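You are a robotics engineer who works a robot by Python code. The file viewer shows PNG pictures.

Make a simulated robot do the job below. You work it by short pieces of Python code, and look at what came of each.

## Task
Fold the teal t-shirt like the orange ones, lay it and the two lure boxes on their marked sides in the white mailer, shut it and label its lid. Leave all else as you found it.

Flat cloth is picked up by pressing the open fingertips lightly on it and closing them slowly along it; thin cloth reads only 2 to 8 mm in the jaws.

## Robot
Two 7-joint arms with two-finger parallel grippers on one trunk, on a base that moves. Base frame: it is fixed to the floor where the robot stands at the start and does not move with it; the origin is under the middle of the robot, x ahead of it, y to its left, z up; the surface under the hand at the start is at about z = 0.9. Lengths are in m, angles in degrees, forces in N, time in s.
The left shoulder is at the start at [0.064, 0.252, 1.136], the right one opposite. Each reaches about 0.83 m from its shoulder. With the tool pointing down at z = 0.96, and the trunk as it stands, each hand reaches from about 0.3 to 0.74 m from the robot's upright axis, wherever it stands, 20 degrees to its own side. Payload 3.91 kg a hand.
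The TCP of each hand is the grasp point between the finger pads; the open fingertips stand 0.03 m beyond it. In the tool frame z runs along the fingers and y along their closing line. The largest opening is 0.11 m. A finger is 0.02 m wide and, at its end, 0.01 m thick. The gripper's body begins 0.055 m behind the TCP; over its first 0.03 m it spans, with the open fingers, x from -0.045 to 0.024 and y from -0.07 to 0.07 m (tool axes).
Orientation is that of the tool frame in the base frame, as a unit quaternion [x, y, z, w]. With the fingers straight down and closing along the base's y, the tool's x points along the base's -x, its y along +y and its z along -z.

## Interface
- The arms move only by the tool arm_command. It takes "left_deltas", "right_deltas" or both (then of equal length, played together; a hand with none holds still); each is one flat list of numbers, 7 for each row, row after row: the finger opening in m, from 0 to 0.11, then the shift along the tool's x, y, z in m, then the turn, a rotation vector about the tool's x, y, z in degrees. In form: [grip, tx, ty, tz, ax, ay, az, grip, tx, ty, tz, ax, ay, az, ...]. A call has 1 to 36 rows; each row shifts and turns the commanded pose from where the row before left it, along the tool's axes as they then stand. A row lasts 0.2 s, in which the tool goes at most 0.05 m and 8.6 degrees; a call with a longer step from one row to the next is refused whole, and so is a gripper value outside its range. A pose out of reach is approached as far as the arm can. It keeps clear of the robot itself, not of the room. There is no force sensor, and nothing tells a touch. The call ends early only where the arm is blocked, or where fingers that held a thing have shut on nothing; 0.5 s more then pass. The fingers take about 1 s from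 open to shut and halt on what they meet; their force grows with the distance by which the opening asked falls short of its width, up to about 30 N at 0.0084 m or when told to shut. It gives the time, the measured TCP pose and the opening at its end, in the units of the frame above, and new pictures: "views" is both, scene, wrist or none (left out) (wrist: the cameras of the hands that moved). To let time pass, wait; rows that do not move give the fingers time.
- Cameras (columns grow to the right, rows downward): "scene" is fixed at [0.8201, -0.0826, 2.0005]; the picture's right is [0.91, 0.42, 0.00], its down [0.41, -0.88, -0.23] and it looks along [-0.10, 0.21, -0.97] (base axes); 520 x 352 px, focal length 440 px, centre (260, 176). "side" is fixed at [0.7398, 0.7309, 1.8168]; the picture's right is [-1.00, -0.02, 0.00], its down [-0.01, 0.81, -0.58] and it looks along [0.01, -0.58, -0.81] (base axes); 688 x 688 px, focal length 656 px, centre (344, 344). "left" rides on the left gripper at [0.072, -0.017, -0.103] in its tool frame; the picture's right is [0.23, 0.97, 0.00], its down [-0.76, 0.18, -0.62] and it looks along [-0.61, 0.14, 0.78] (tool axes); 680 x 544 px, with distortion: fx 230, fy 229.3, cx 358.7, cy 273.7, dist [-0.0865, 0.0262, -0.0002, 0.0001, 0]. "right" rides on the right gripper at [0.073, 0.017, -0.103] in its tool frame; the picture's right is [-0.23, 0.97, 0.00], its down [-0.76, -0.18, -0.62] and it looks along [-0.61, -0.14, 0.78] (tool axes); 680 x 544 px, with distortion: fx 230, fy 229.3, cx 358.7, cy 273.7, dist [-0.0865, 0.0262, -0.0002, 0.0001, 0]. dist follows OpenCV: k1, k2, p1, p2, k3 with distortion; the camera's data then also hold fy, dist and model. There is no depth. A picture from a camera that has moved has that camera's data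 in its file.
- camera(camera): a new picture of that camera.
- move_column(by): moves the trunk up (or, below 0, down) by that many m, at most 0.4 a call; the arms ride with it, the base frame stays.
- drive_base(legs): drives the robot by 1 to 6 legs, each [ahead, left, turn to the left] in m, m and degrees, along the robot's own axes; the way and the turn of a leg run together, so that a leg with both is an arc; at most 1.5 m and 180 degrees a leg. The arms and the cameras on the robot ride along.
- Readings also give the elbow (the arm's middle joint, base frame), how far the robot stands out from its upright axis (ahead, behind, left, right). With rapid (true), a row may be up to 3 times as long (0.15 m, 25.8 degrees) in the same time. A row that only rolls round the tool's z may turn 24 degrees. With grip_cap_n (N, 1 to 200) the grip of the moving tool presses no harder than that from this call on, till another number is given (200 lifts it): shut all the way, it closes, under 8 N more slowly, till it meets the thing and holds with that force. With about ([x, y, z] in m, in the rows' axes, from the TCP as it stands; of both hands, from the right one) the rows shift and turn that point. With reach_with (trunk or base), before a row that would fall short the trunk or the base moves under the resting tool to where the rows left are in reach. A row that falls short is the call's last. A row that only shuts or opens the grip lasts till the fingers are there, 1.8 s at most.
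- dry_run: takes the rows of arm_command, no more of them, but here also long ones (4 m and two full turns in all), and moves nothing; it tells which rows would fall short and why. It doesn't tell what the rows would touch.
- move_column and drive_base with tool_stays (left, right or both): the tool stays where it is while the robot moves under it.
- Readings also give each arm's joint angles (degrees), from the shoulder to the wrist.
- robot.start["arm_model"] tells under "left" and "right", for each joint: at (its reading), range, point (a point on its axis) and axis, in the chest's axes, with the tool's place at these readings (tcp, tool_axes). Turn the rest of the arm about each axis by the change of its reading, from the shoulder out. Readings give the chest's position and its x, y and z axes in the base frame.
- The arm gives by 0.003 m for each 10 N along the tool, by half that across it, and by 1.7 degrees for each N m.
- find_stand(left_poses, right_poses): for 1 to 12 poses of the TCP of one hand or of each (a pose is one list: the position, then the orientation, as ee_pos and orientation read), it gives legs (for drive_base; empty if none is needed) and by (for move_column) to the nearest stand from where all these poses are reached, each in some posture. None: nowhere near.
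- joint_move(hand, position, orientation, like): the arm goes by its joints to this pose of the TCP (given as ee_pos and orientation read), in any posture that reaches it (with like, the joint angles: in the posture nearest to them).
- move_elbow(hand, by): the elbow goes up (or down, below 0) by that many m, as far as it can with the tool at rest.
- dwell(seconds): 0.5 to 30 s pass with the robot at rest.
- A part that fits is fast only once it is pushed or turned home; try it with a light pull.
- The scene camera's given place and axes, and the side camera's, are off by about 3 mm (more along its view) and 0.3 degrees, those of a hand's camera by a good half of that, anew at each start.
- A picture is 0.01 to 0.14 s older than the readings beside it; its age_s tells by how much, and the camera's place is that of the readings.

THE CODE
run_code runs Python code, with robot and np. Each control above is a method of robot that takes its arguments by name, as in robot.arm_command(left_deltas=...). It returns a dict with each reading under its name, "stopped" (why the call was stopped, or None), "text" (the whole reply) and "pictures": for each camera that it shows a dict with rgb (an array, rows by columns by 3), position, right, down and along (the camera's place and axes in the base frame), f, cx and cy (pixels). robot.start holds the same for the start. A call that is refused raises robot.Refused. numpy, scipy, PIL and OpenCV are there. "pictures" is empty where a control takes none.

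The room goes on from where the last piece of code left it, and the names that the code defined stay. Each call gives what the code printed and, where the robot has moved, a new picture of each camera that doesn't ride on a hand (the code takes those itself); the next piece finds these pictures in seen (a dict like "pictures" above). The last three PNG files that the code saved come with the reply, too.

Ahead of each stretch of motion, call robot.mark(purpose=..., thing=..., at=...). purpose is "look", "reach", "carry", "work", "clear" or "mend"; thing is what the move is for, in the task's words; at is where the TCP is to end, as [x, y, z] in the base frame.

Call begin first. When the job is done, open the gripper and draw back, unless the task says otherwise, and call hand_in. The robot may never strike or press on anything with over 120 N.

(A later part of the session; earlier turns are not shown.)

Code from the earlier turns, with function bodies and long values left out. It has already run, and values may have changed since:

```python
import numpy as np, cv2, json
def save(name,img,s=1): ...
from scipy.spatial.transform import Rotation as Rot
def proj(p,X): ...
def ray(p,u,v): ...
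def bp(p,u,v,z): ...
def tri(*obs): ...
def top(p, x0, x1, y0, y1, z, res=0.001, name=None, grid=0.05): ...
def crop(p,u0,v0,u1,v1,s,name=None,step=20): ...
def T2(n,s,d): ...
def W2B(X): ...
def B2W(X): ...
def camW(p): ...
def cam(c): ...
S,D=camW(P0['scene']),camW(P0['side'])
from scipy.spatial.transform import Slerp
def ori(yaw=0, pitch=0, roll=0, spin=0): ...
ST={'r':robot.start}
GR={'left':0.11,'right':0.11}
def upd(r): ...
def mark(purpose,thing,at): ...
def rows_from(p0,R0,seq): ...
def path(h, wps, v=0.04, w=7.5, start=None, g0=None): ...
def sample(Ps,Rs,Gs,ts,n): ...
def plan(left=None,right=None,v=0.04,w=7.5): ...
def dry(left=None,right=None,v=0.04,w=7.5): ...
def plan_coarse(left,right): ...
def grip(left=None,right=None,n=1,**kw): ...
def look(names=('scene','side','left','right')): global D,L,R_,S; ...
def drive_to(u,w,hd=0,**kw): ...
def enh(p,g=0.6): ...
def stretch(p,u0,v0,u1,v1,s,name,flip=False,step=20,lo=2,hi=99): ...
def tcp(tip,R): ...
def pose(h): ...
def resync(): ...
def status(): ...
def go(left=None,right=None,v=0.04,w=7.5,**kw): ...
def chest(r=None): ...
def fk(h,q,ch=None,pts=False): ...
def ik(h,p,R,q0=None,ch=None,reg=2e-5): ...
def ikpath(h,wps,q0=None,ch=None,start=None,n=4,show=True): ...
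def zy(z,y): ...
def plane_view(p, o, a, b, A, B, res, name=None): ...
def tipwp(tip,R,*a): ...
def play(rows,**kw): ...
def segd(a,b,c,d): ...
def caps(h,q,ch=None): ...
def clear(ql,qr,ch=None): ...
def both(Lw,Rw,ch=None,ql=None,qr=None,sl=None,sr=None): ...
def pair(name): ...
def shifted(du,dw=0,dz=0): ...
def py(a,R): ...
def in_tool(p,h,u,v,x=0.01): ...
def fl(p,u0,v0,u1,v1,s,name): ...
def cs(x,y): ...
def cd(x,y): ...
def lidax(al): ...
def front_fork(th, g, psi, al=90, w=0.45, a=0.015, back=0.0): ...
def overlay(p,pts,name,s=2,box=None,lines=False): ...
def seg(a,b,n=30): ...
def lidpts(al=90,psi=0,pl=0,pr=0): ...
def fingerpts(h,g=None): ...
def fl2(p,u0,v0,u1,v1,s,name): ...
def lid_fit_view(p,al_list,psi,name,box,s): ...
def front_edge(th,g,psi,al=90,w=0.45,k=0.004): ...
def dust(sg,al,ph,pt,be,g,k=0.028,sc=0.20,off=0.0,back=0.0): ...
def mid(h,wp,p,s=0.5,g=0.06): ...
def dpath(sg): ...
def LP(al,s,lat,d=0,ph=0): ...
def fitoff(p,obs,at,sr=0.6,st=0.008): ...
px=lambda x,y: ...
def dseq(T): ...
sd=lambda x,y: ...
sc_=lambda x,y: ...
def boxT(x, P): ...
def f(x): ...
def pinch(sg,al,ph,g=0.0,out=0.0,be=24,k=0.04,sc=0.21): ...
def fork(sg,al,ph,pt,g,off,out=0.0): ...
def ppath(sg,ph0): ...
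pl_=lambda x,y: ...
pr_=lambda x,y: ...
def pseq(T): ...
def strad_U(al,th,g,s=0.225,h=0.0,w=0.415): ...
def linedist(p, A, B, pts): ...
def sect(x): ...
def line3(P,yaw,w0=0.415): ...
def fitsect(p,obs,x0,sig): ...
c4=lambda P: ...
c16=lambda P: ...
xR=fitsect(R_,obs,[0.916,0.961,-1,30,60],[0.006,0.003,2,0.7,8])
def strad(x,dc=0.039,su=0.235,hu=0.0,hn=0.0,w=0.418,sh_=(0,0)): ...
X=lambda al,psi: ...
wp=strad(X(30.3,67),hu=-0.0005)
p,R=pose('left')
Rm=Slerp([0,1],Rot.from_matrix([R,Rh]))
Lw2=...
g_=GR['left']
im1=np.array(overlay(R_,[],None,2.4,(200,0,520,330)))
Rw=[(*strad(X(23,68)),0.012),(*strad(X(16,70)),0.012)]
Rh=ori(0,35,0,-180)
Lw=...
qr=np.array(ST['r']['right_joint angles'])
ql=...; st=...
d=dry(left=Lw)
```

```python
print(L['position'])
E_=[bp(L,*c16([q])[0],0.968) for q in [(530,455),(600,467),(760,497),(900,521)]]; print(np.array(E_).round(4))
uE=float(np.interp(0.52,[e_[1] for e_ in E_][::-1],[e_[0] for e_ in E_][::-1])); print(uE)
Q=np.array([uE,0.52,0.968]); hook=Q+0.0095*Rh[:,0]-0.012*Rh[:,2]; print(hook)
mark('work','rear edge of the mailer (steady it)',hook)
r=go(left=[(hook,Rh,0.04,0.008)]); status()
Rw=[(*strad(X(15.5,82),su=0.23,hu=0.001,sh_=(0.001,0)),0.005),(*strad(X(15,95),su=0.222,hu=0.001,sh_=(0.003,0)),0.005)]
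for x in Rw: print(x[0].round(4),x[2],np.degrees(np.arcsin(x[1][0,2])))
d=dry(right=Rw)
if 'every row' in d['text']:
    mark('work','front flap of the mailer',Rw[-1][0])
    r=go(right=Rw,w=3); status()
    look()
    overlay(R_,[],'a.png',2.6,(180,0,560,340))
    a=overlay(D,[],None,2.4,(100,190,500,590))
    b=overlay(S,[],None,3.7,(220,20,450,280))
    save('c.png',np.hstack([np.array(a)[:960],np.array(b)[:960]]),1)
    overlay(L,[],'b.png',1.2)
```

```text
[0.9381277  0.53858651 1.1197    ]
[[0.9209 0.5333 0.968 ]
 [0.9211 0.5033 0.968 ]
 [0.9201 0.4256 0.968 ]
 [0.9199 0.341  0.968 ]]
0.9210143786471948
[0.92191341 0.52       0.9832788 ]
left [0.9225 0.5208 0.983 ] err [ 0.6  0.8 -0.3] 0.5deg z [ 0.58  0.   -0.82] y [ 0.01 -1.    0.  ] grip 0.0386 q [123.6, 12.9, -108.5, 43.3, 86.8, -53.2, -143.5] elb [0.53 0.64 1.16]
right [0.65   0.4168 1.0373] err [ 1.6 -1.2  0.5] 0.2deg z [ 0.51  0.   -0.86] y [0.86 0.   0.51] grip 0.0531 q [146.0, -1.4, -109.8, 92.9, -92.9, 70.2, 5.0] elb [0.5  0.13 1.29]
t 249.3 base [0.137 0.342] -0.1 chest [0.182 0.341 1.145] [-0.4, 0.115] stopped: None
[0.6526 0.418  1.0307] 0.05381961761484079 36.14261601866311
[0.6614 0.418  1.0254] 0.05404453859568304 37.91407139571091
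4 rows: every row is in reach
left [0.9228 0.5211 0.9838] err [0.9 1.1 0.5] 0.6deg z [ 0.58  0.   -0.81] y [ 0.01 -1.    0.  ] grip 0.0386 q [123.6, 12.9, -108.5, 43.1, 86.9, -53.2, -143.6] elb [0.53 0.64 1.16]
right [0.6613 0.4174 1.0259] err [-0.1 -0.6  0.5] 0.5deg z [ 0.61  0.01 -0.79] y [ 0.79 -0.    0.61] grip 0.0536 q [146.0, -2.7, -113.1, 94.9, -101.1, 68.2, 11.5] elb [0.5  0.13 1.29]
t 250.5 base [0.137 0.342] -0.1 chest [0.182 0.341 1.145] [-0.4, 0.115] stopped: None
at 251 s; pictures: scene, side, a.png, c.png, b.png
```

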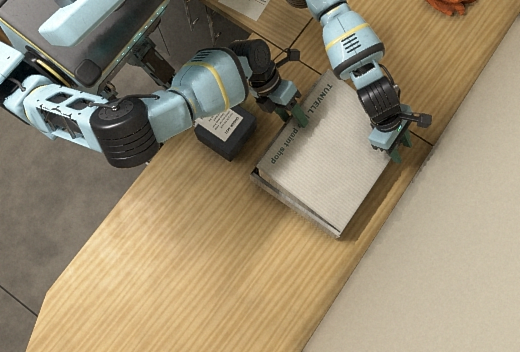

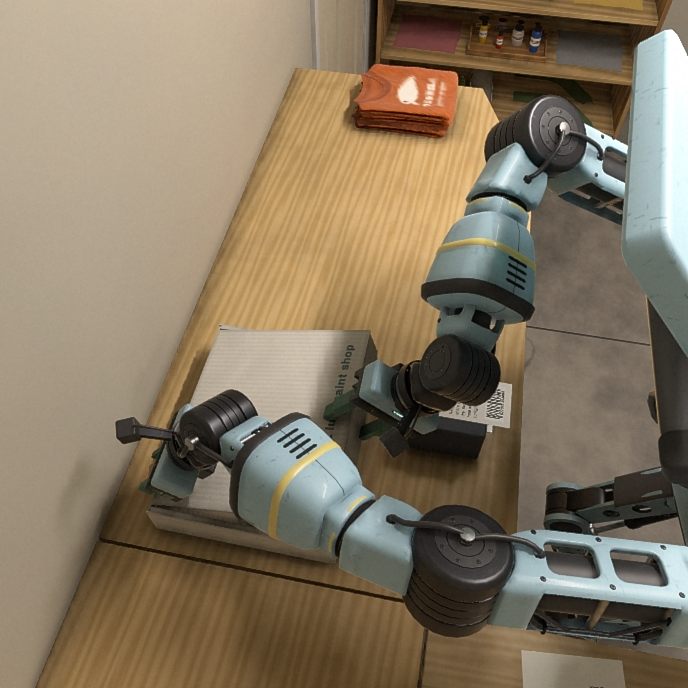

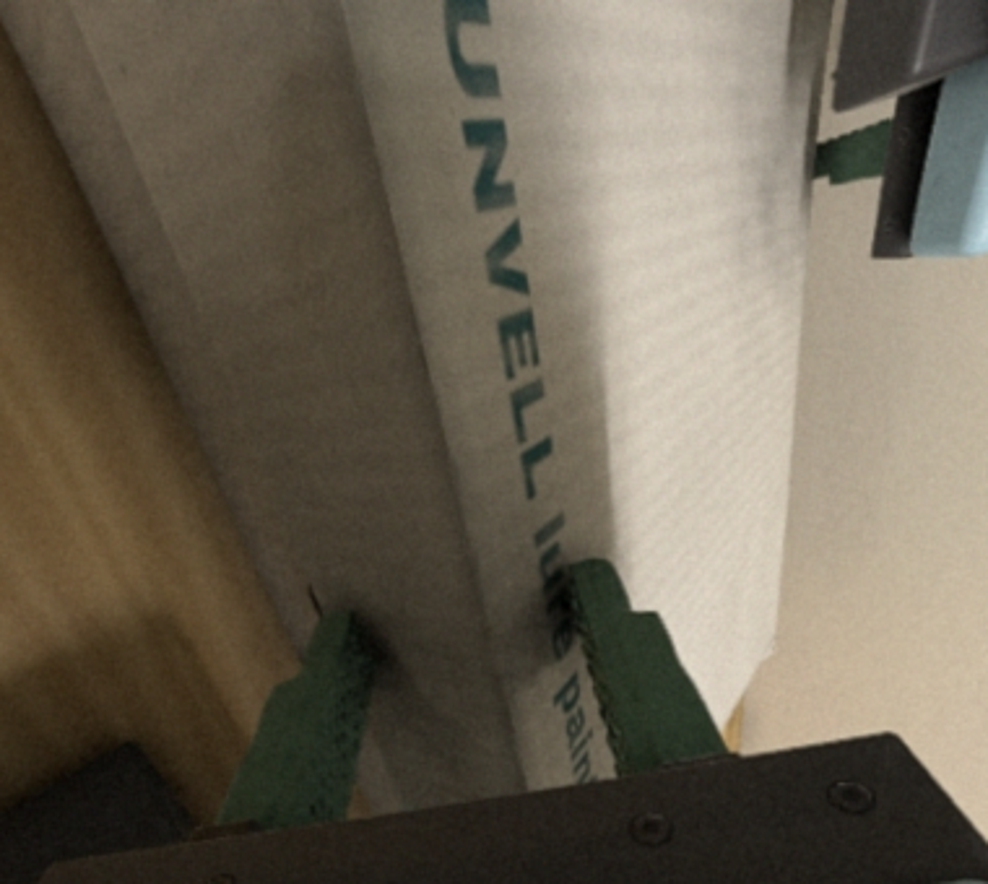

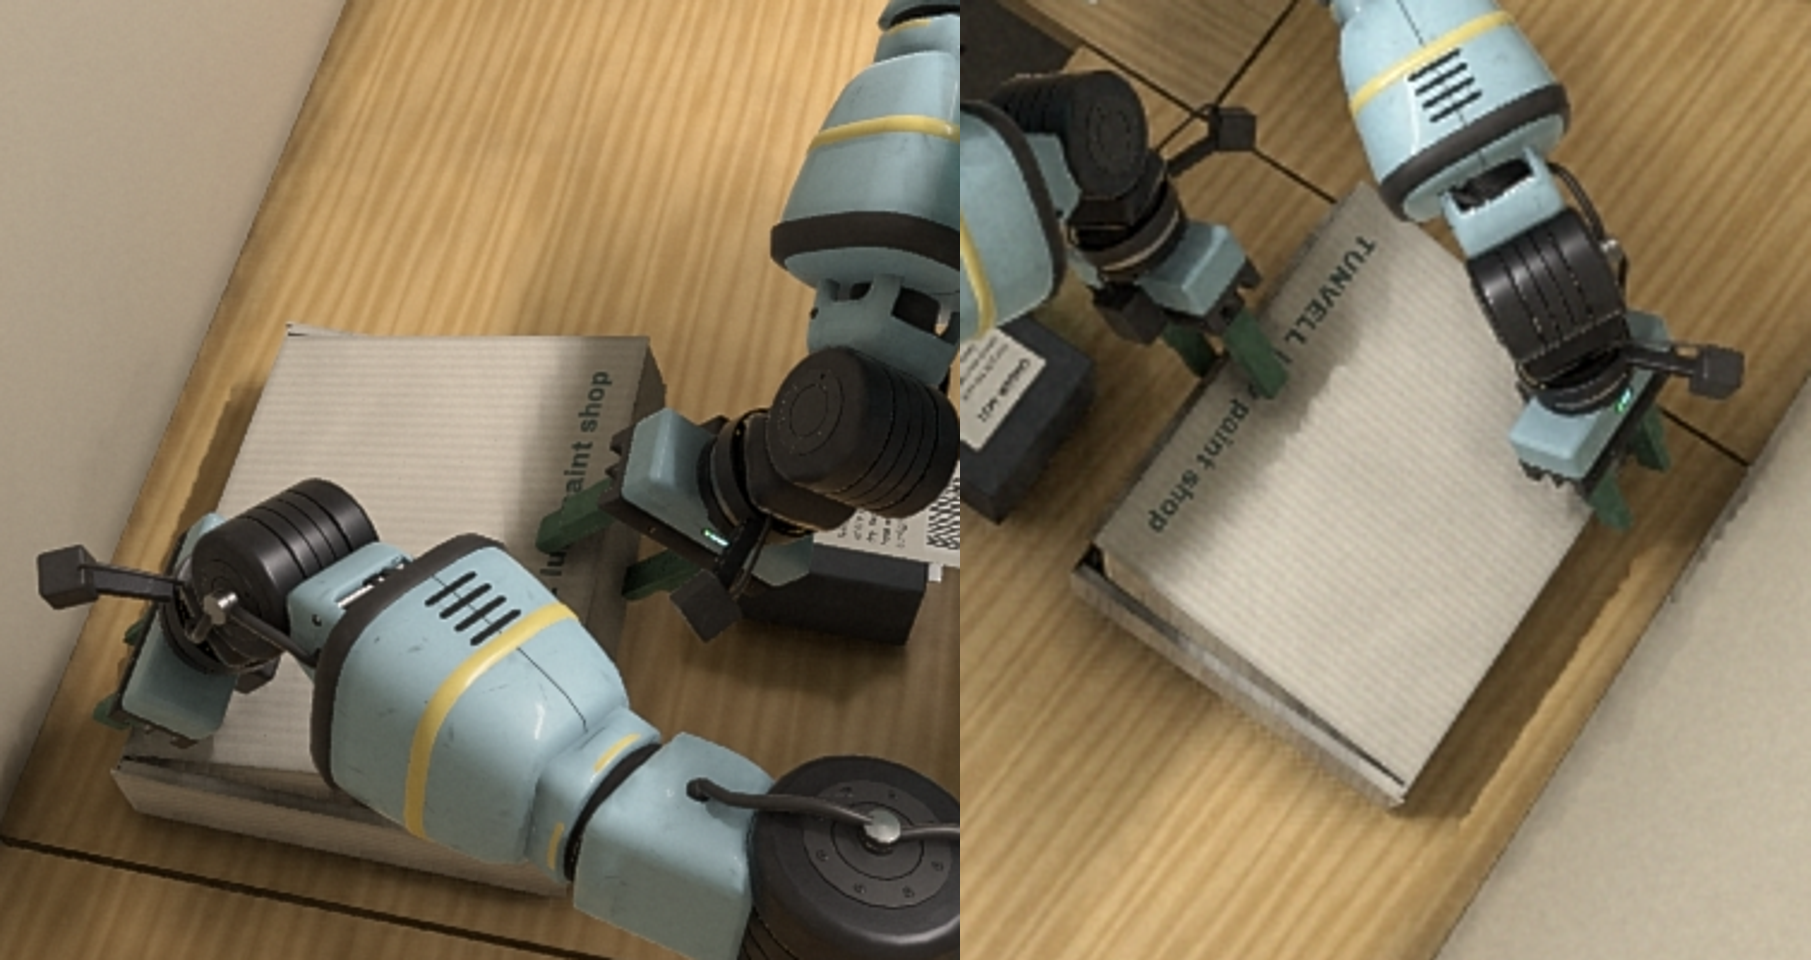

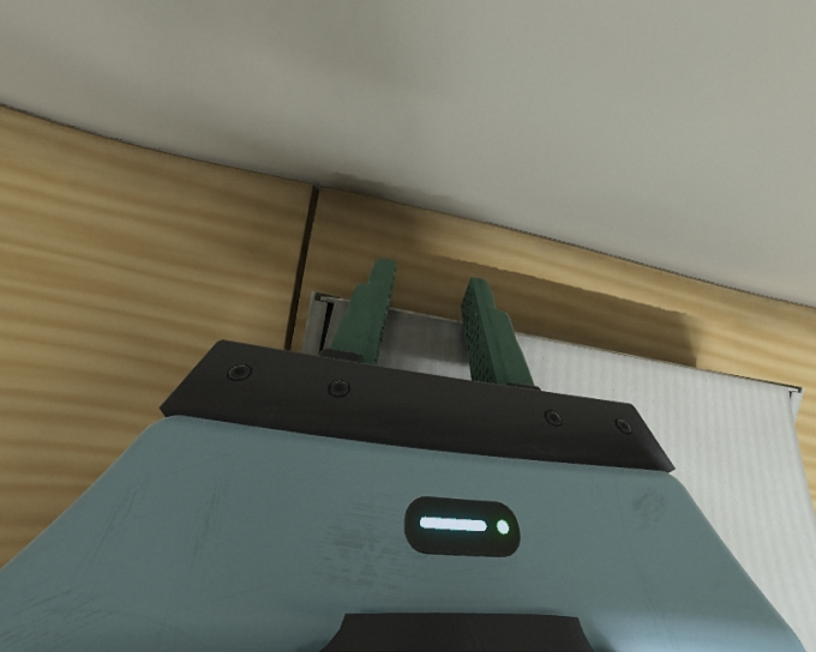

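```python
Rw=[(*strad(X(14.5,106),su=0.215,hu=0.001,sh_=(0.004,0)),0.004)]
for x in Rw: print(x[0].round(4),x[2],np.degrees(np.arcsin(x[1][0,2])))
r=go(right=Rw,w=3); status()
look()
fl2(R_,180,0,480,330,3,'a.png')
crop(D,320,330,420,450,7,'b.png',0); crop(S,240,90,320,190,9,'c.png',0)
```

```text
[0.669  0.418  1.0218] 0.053134199933268296 38.28776364330129
left [0.9228 0.5209 0.9842] err [0.9 0.9 0.9] 0.3deg z [ 0.57 -0.   -0.82] y [ 0. -1.  0.] grip 0.0384 q [123.5, 12.7, -108.2, 42.7, 87.1, -53.4, -144.3] elb [0.53 0.64 1.16]
right [0.6686 0.4175 1.0228] err [-0.4 -0.5  1. ] 0.4deg z [ 0.62  0.   -0.79] y [0.79 0.   0.62] grip 0.0536 q [145.4, -2.9, -113.7, 93.7, -101.8, 67.7, 10.8] elb [0.5  0.13 1.28]
t 251.5 base [0.137 0.342] -0.1 chest [0.182 0.342 1.145] [-0.4, 0.115] stopped: None
at 251 s; pictures: scene, side, a.png, b.png, c.png
```

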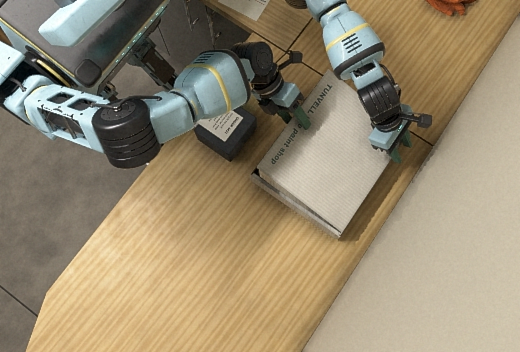

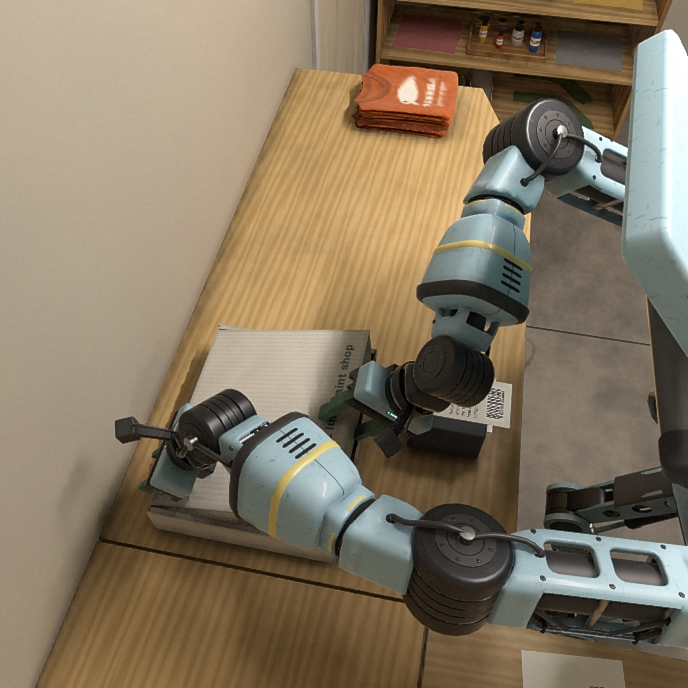

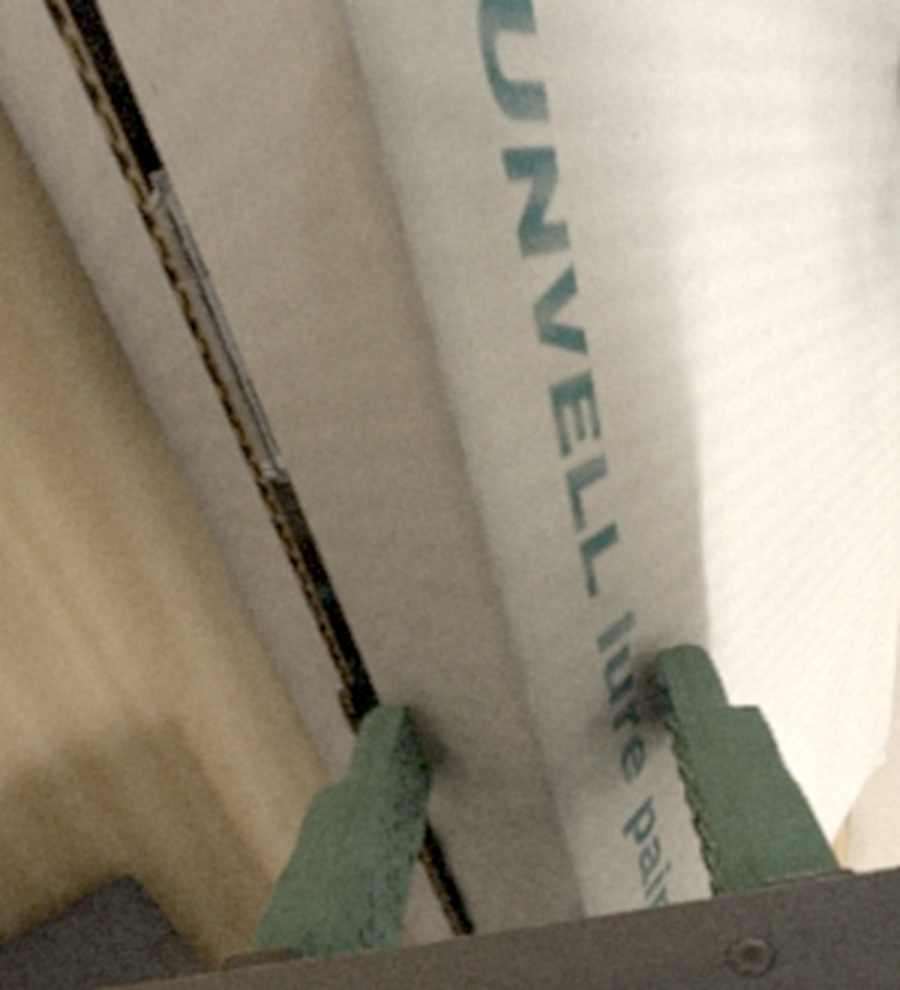

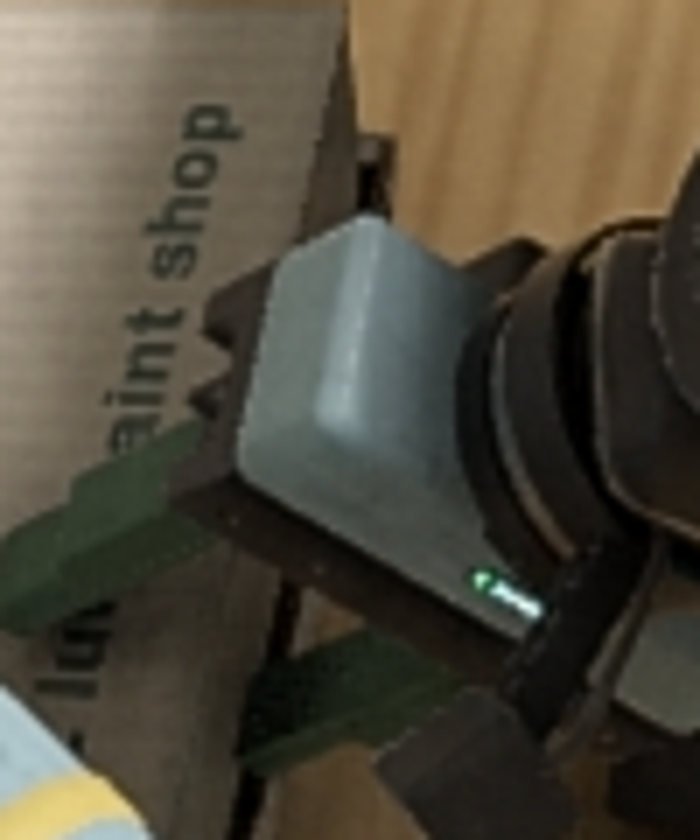

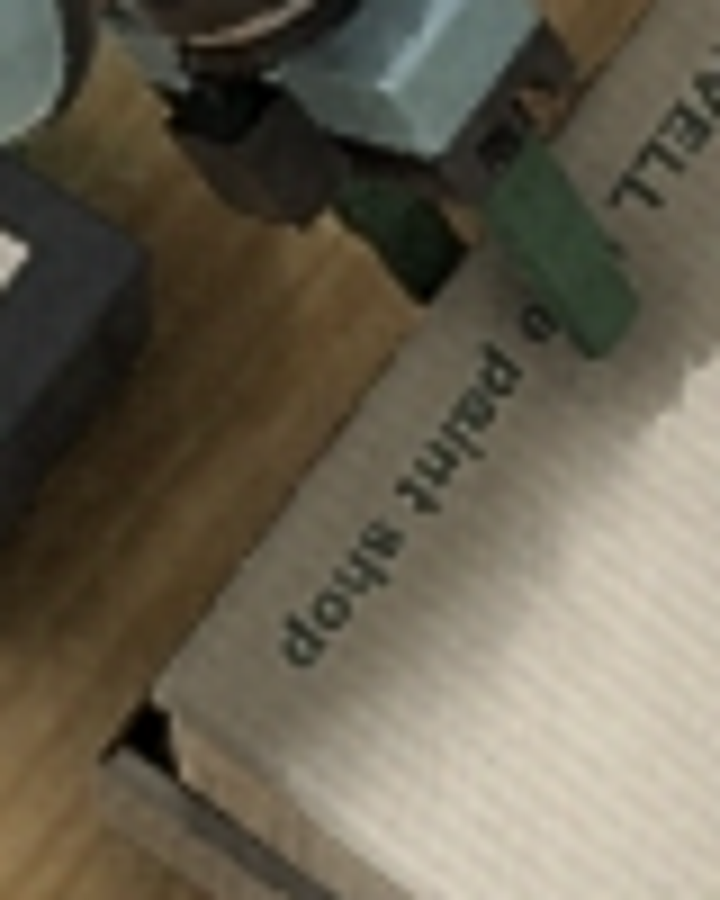

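```python
p,R=pose('right')
r=go(right=[(p+[-0.002,0,-0.0175],R,GR['right'],0.006)]); status()
look()
fl2(R_,180,0,480,330,3,'a.png')
crop(D,320,330,420,450,7,'b.png',0); crop(S,240,90,320,190,9,'c.png',0)
print(np.array(fingerpts('right')[0]).round(4))
```

```text
left [0.9228 0.5209 0.9843] err [0.9 0.9 1. ] 0.3deg z [ 0.57 -0.   -0.82] y [ 0. -1.  0.] grip 0.0384 q [123.6, 12.8, -108.2, 42.8, 87.1, -53.4, -144.2] elb [0.53 0.64 1.16]
right [0.6671 0.4177 1.0056] err [ 0.1 -0.3  1.3] 0.1deg z [ 0.62  0.   -0.78] y [0.78 0.   0.62] grip 0.0542 q [144.0, -3.5, -114.9, 94.4, -104.1, 67.2, 13.1] elb [0.5  0.14 1.27]
t 252.3 base [0.137 0.342] -0.1 chest [0.182 0.341 1.145] [-0.4, 0.115] stopped: None
[[0.6644 0.4077 0.9653]
 [0.707  0.4078 0.9988]
 [0.6644 0.4177 0.9653]
 [0.707  0.4178 0.9988]
 [0.6644 0.4277 0.9653]
 [0.7069 0.4278 0.9988]]
at 252 s; pictures: scene, side, a.png, b.png, c.png
```

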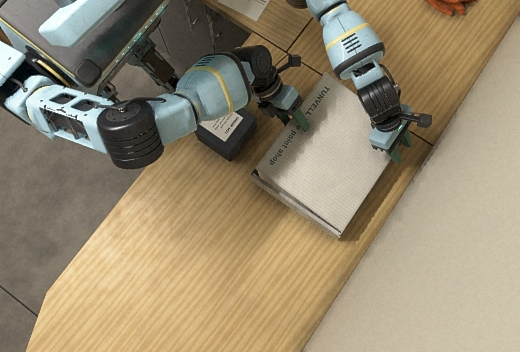

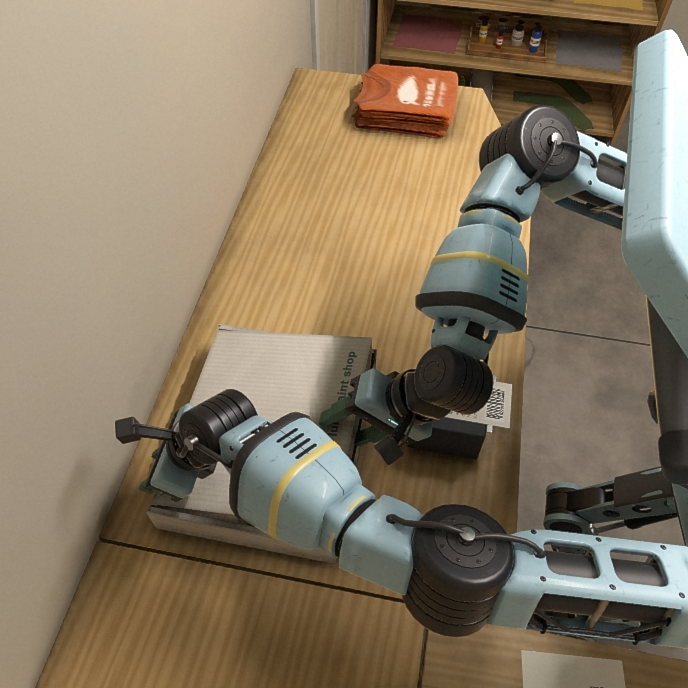

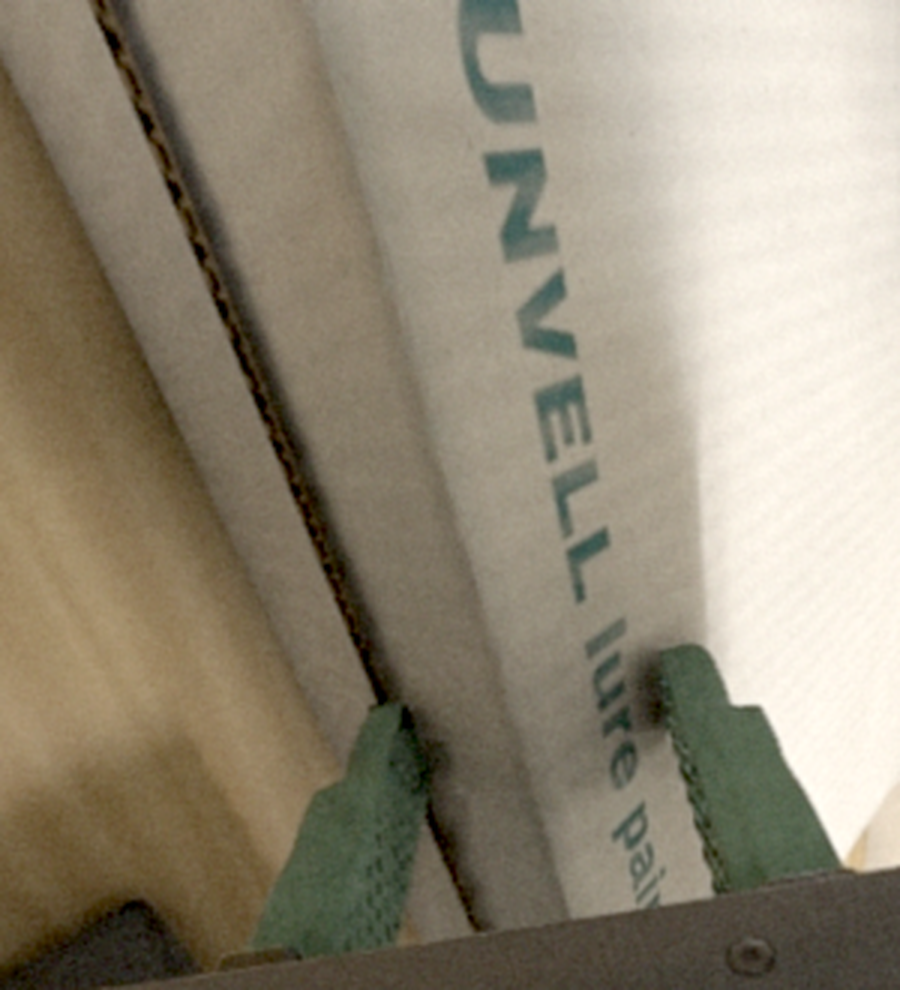

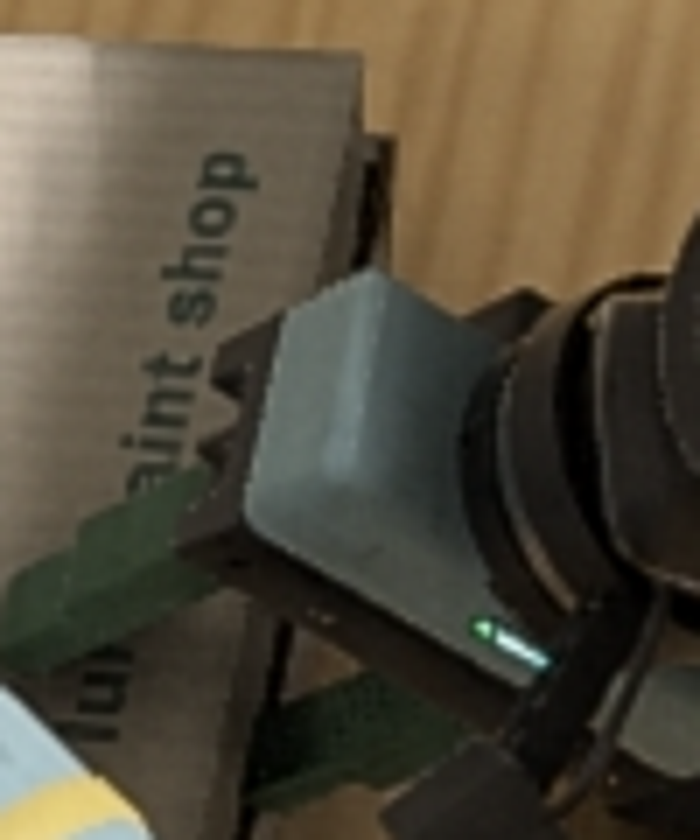

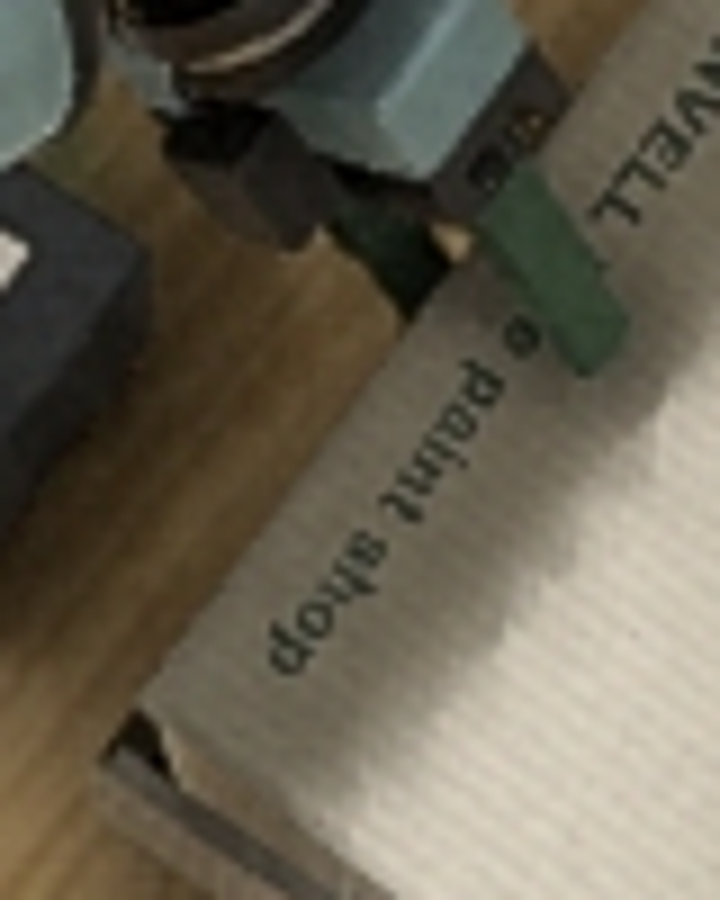

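```python
def byU(u,z,th,g,w=0.418):
    R=ori(0,th,0,-90); y=np.array([np.cos(np.radians(th)),0,np.sin(np.radians(th))])
    return (np.array([u,w,z])-0.03*R[:,2]-g/2*y,R,g)
Rw=[(*byU(0.7065,0.996,29,0.059),0.006),(*byU(0.7055,0.992,18,0.078),0.008),(*byU(0.703,0.975,16,0.078),0.009),(*byU(0.702,0.9585,16,0.078),0.006)]
d=dry(right=Rw,w=4)
if 'every row' in d['text']:
    mark('work','lid of the mailer',Rw[-1][0])
    r=go(right=Rw,w=4); status()
    look()
    fl2(R_,140,0,560,330,2.4,'a.png')
    a=overlay(D,[],None,2.4,(100,190,500,590))
    b=overlay(S,[],None,3.7,(220,20,450,280))
    save('c.png',np.hstack([np.array(a)[:960],np.array(b)[:960]]),1)
    print(np.array(fingerpts('right')[0]).round(4))
```

```text
10 rows: every row is in reach
left [0.9226 0.5205 0.9831] err [ 0.7  0.5 -0.2] 0.1deg z [ 0.57 -0.   -0.82] y [-0. -1.  0.] grip 0.0386 q [123.4, 12.7, -108.2, 42.6, 87.3, -53.5, -144.6] elb [0.53 0.64 1.16]
right [0.6584 0.4172 0.9786] err [ 2.1 -0.8  2. ] 0.3deg z [ 0.28  0.   -0.96] y [0.96 0.   0.28] grip 0.0766 q [136.4, -2.3, -109.8, 82.5, -83.9, 70.7, -6.8] elb [0.52 0.13 1.24]
t 254.6 base [0.137 0.342] -0.1 chest [0.182 0.341 1.145] [-0.4, 0.115] stopped: None
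[[0.63   0.4072 0.939 ]
 [0.7036 0.4073 0.9605]
 [0.63   0.4172 0.9391]
 [0.7035 0.4173 0.9606]
 [0.63   0.4272 0.9391]
 [0.7035 0.4273 0.9606]]
at 255 s; pictures: scene, side, a.png, c.png
```

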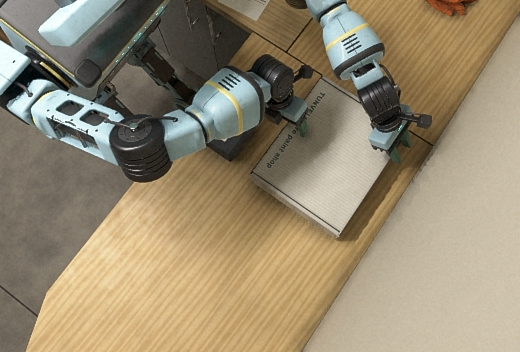

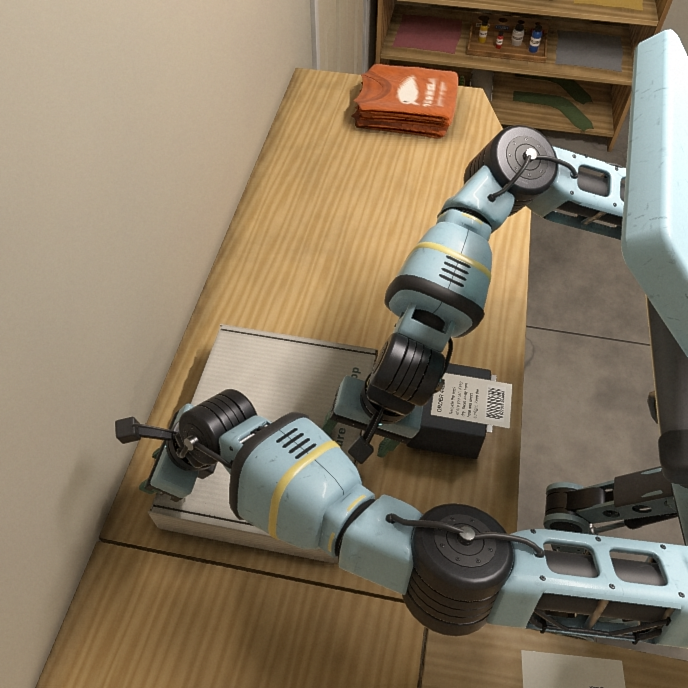

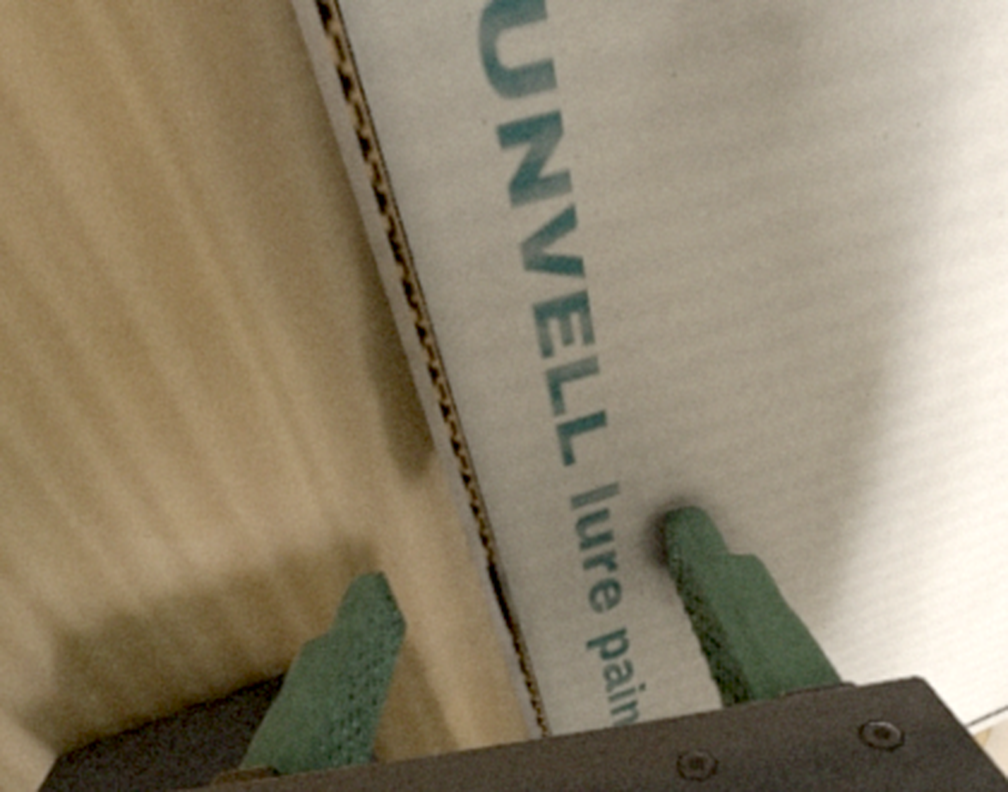

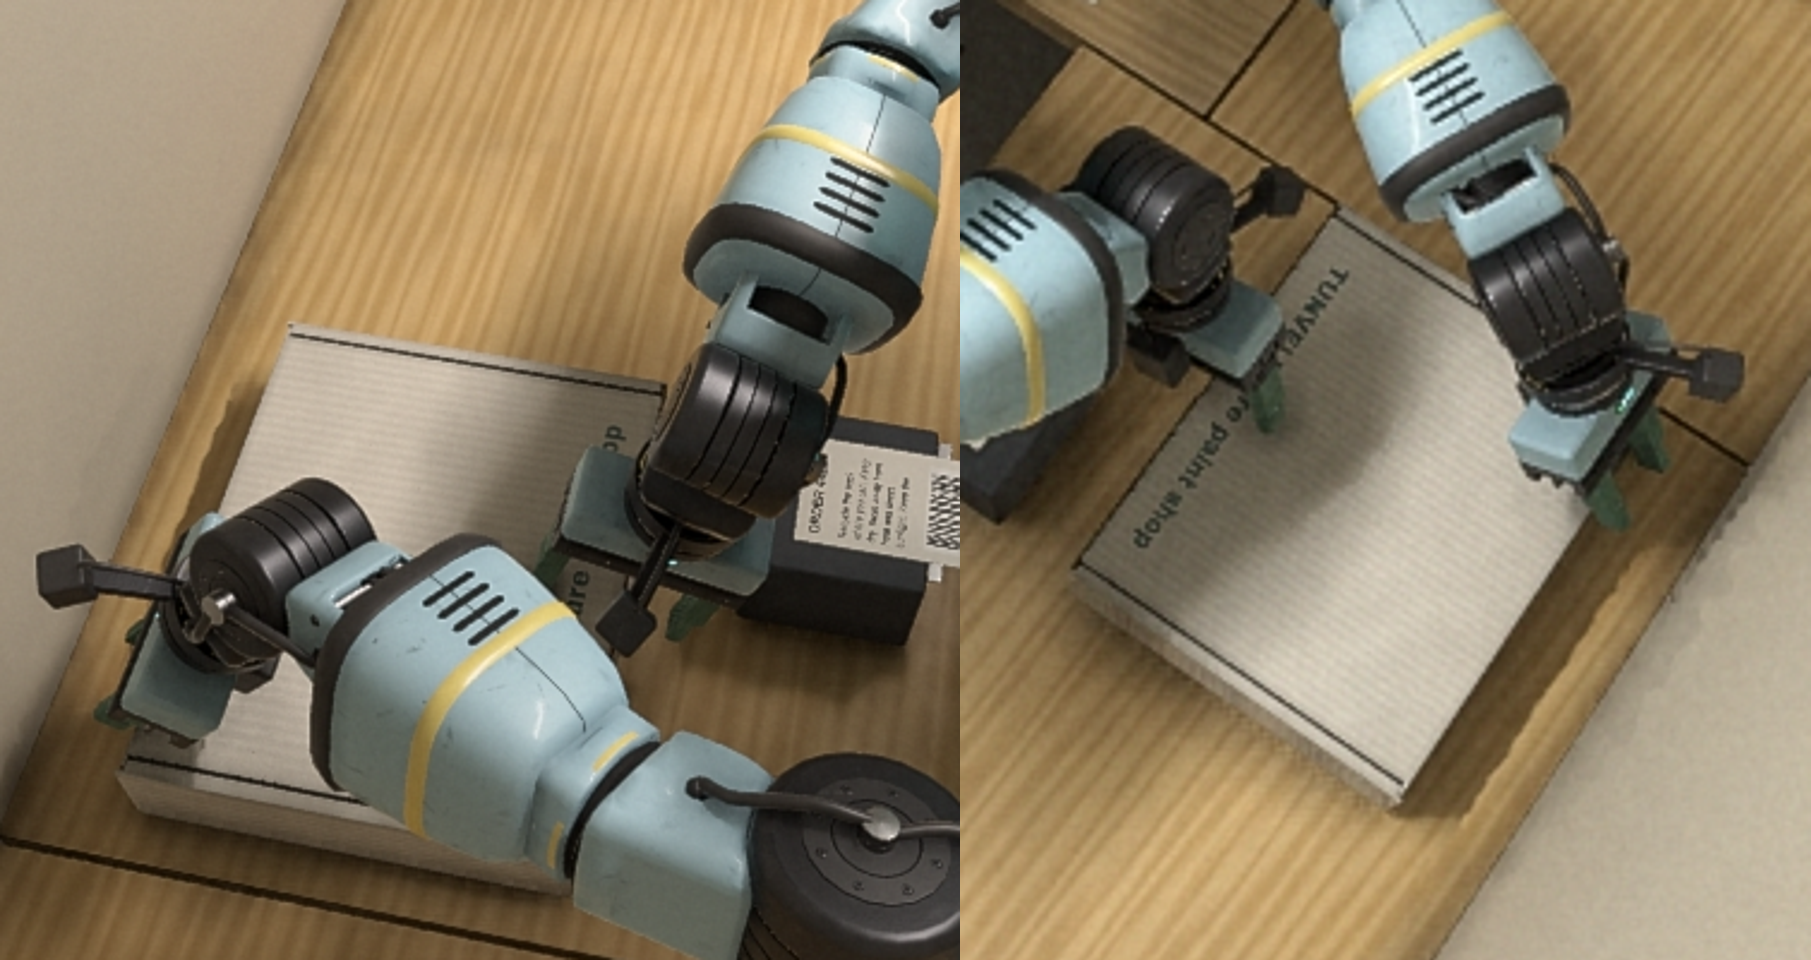

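```python
r=go(right=[(*byU(0.7025,0.9555,16,0.078),0.003)]); status(); print(np.array(fingerpts('right')[0])[3].round(4))
look(['right']); Rp=R_
mark('clear','mailer',[0.65,0.40,1.05])
p,R=pose('right'); pl,Rl=pose('left')
Lw=[(pl+[0.006,0,0.02],Rl,0.04,0.02),(np.array([0.87,0.56,1.07]),ori(0,35,0,-180),0.04)]
Rw=[(p+[0,0,0.02],R,0.078,0.012),(np.array([0.645,0.405,1.045]),ori(0,20,0,-90),0.078)]
r=go(Lw,Rw); status()
r=upd(robot.dwell(seconds=1.0))
look()
fl2(Rp,140,0,560,330,2.4,'a.png')
overlay(R_,[],'b.png',1.6)
a=overlay(D,[],None,2.4,(100,190,500,590))
b=overlay(S,[],None,3.7,(220,20,450,280))
save('c.png',np.hstack([np.array(a)[:960],np.array(b)[:960]]),1)
```

```text
left [0.9225 0.5205 0.9831] err [ 0.6  0.5 -0.2] 0.1deg z [ 0.57 -0.   -0.82] y [-0. -1.  0.] grip 0.0386 q [123.4, 12.7, -108.2, 42.6, 87.3, -53.5, -144.6] elb [0.53 0.64 1.16]
right [0.6584 0.4169 0.9754] err [ 1.7 -1.1  1.8] 0.4deg z [ 0.28  0.   -0.96] y [0.96 0.   0.28] grip 0.0766 q [136.1, -2.4, -110.0, 82.6, -84.2, 70.4, -6.6] elb [0.52 0.13 1.24]
t 255.4 base [0.137 0.342] -0.1 chest [0.182 0.341 1.145] [-0.4, 0.115] stopped: None
[0.7036 0.4169 0.9574]
left [0.8711 0.5608 1.07  ] err [1.1 0.8 0. ] 0.1deg z [ 0.57 -0.   -0.82] y [-0. -1.  0.] grip 0.0386 q [136.4, 26.7, -110.2, 65.9, 87.7, -59.7, -137.7] elb [0.5  0.72 1.23]
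right [0.6462 0.4048 1.0442] err [ 1.2 -0.2 -0.8] 0.3deg z [ 0.34 -0.   -0.94] y [0.94 0.   0.34] grip 0.0765 q [144.1, 1.0, -106.7, 88.0, -81.7, 73.9, -5.4] elb [0.5  0.11 1.28]
t 257.5 base [0.137 0.342] -0.1 chest [0.183 0.341 1.145] [-0.4, 0.115] stopped: None
at 258 s; pictures: scene, side, a.png, b.png, c.png
```

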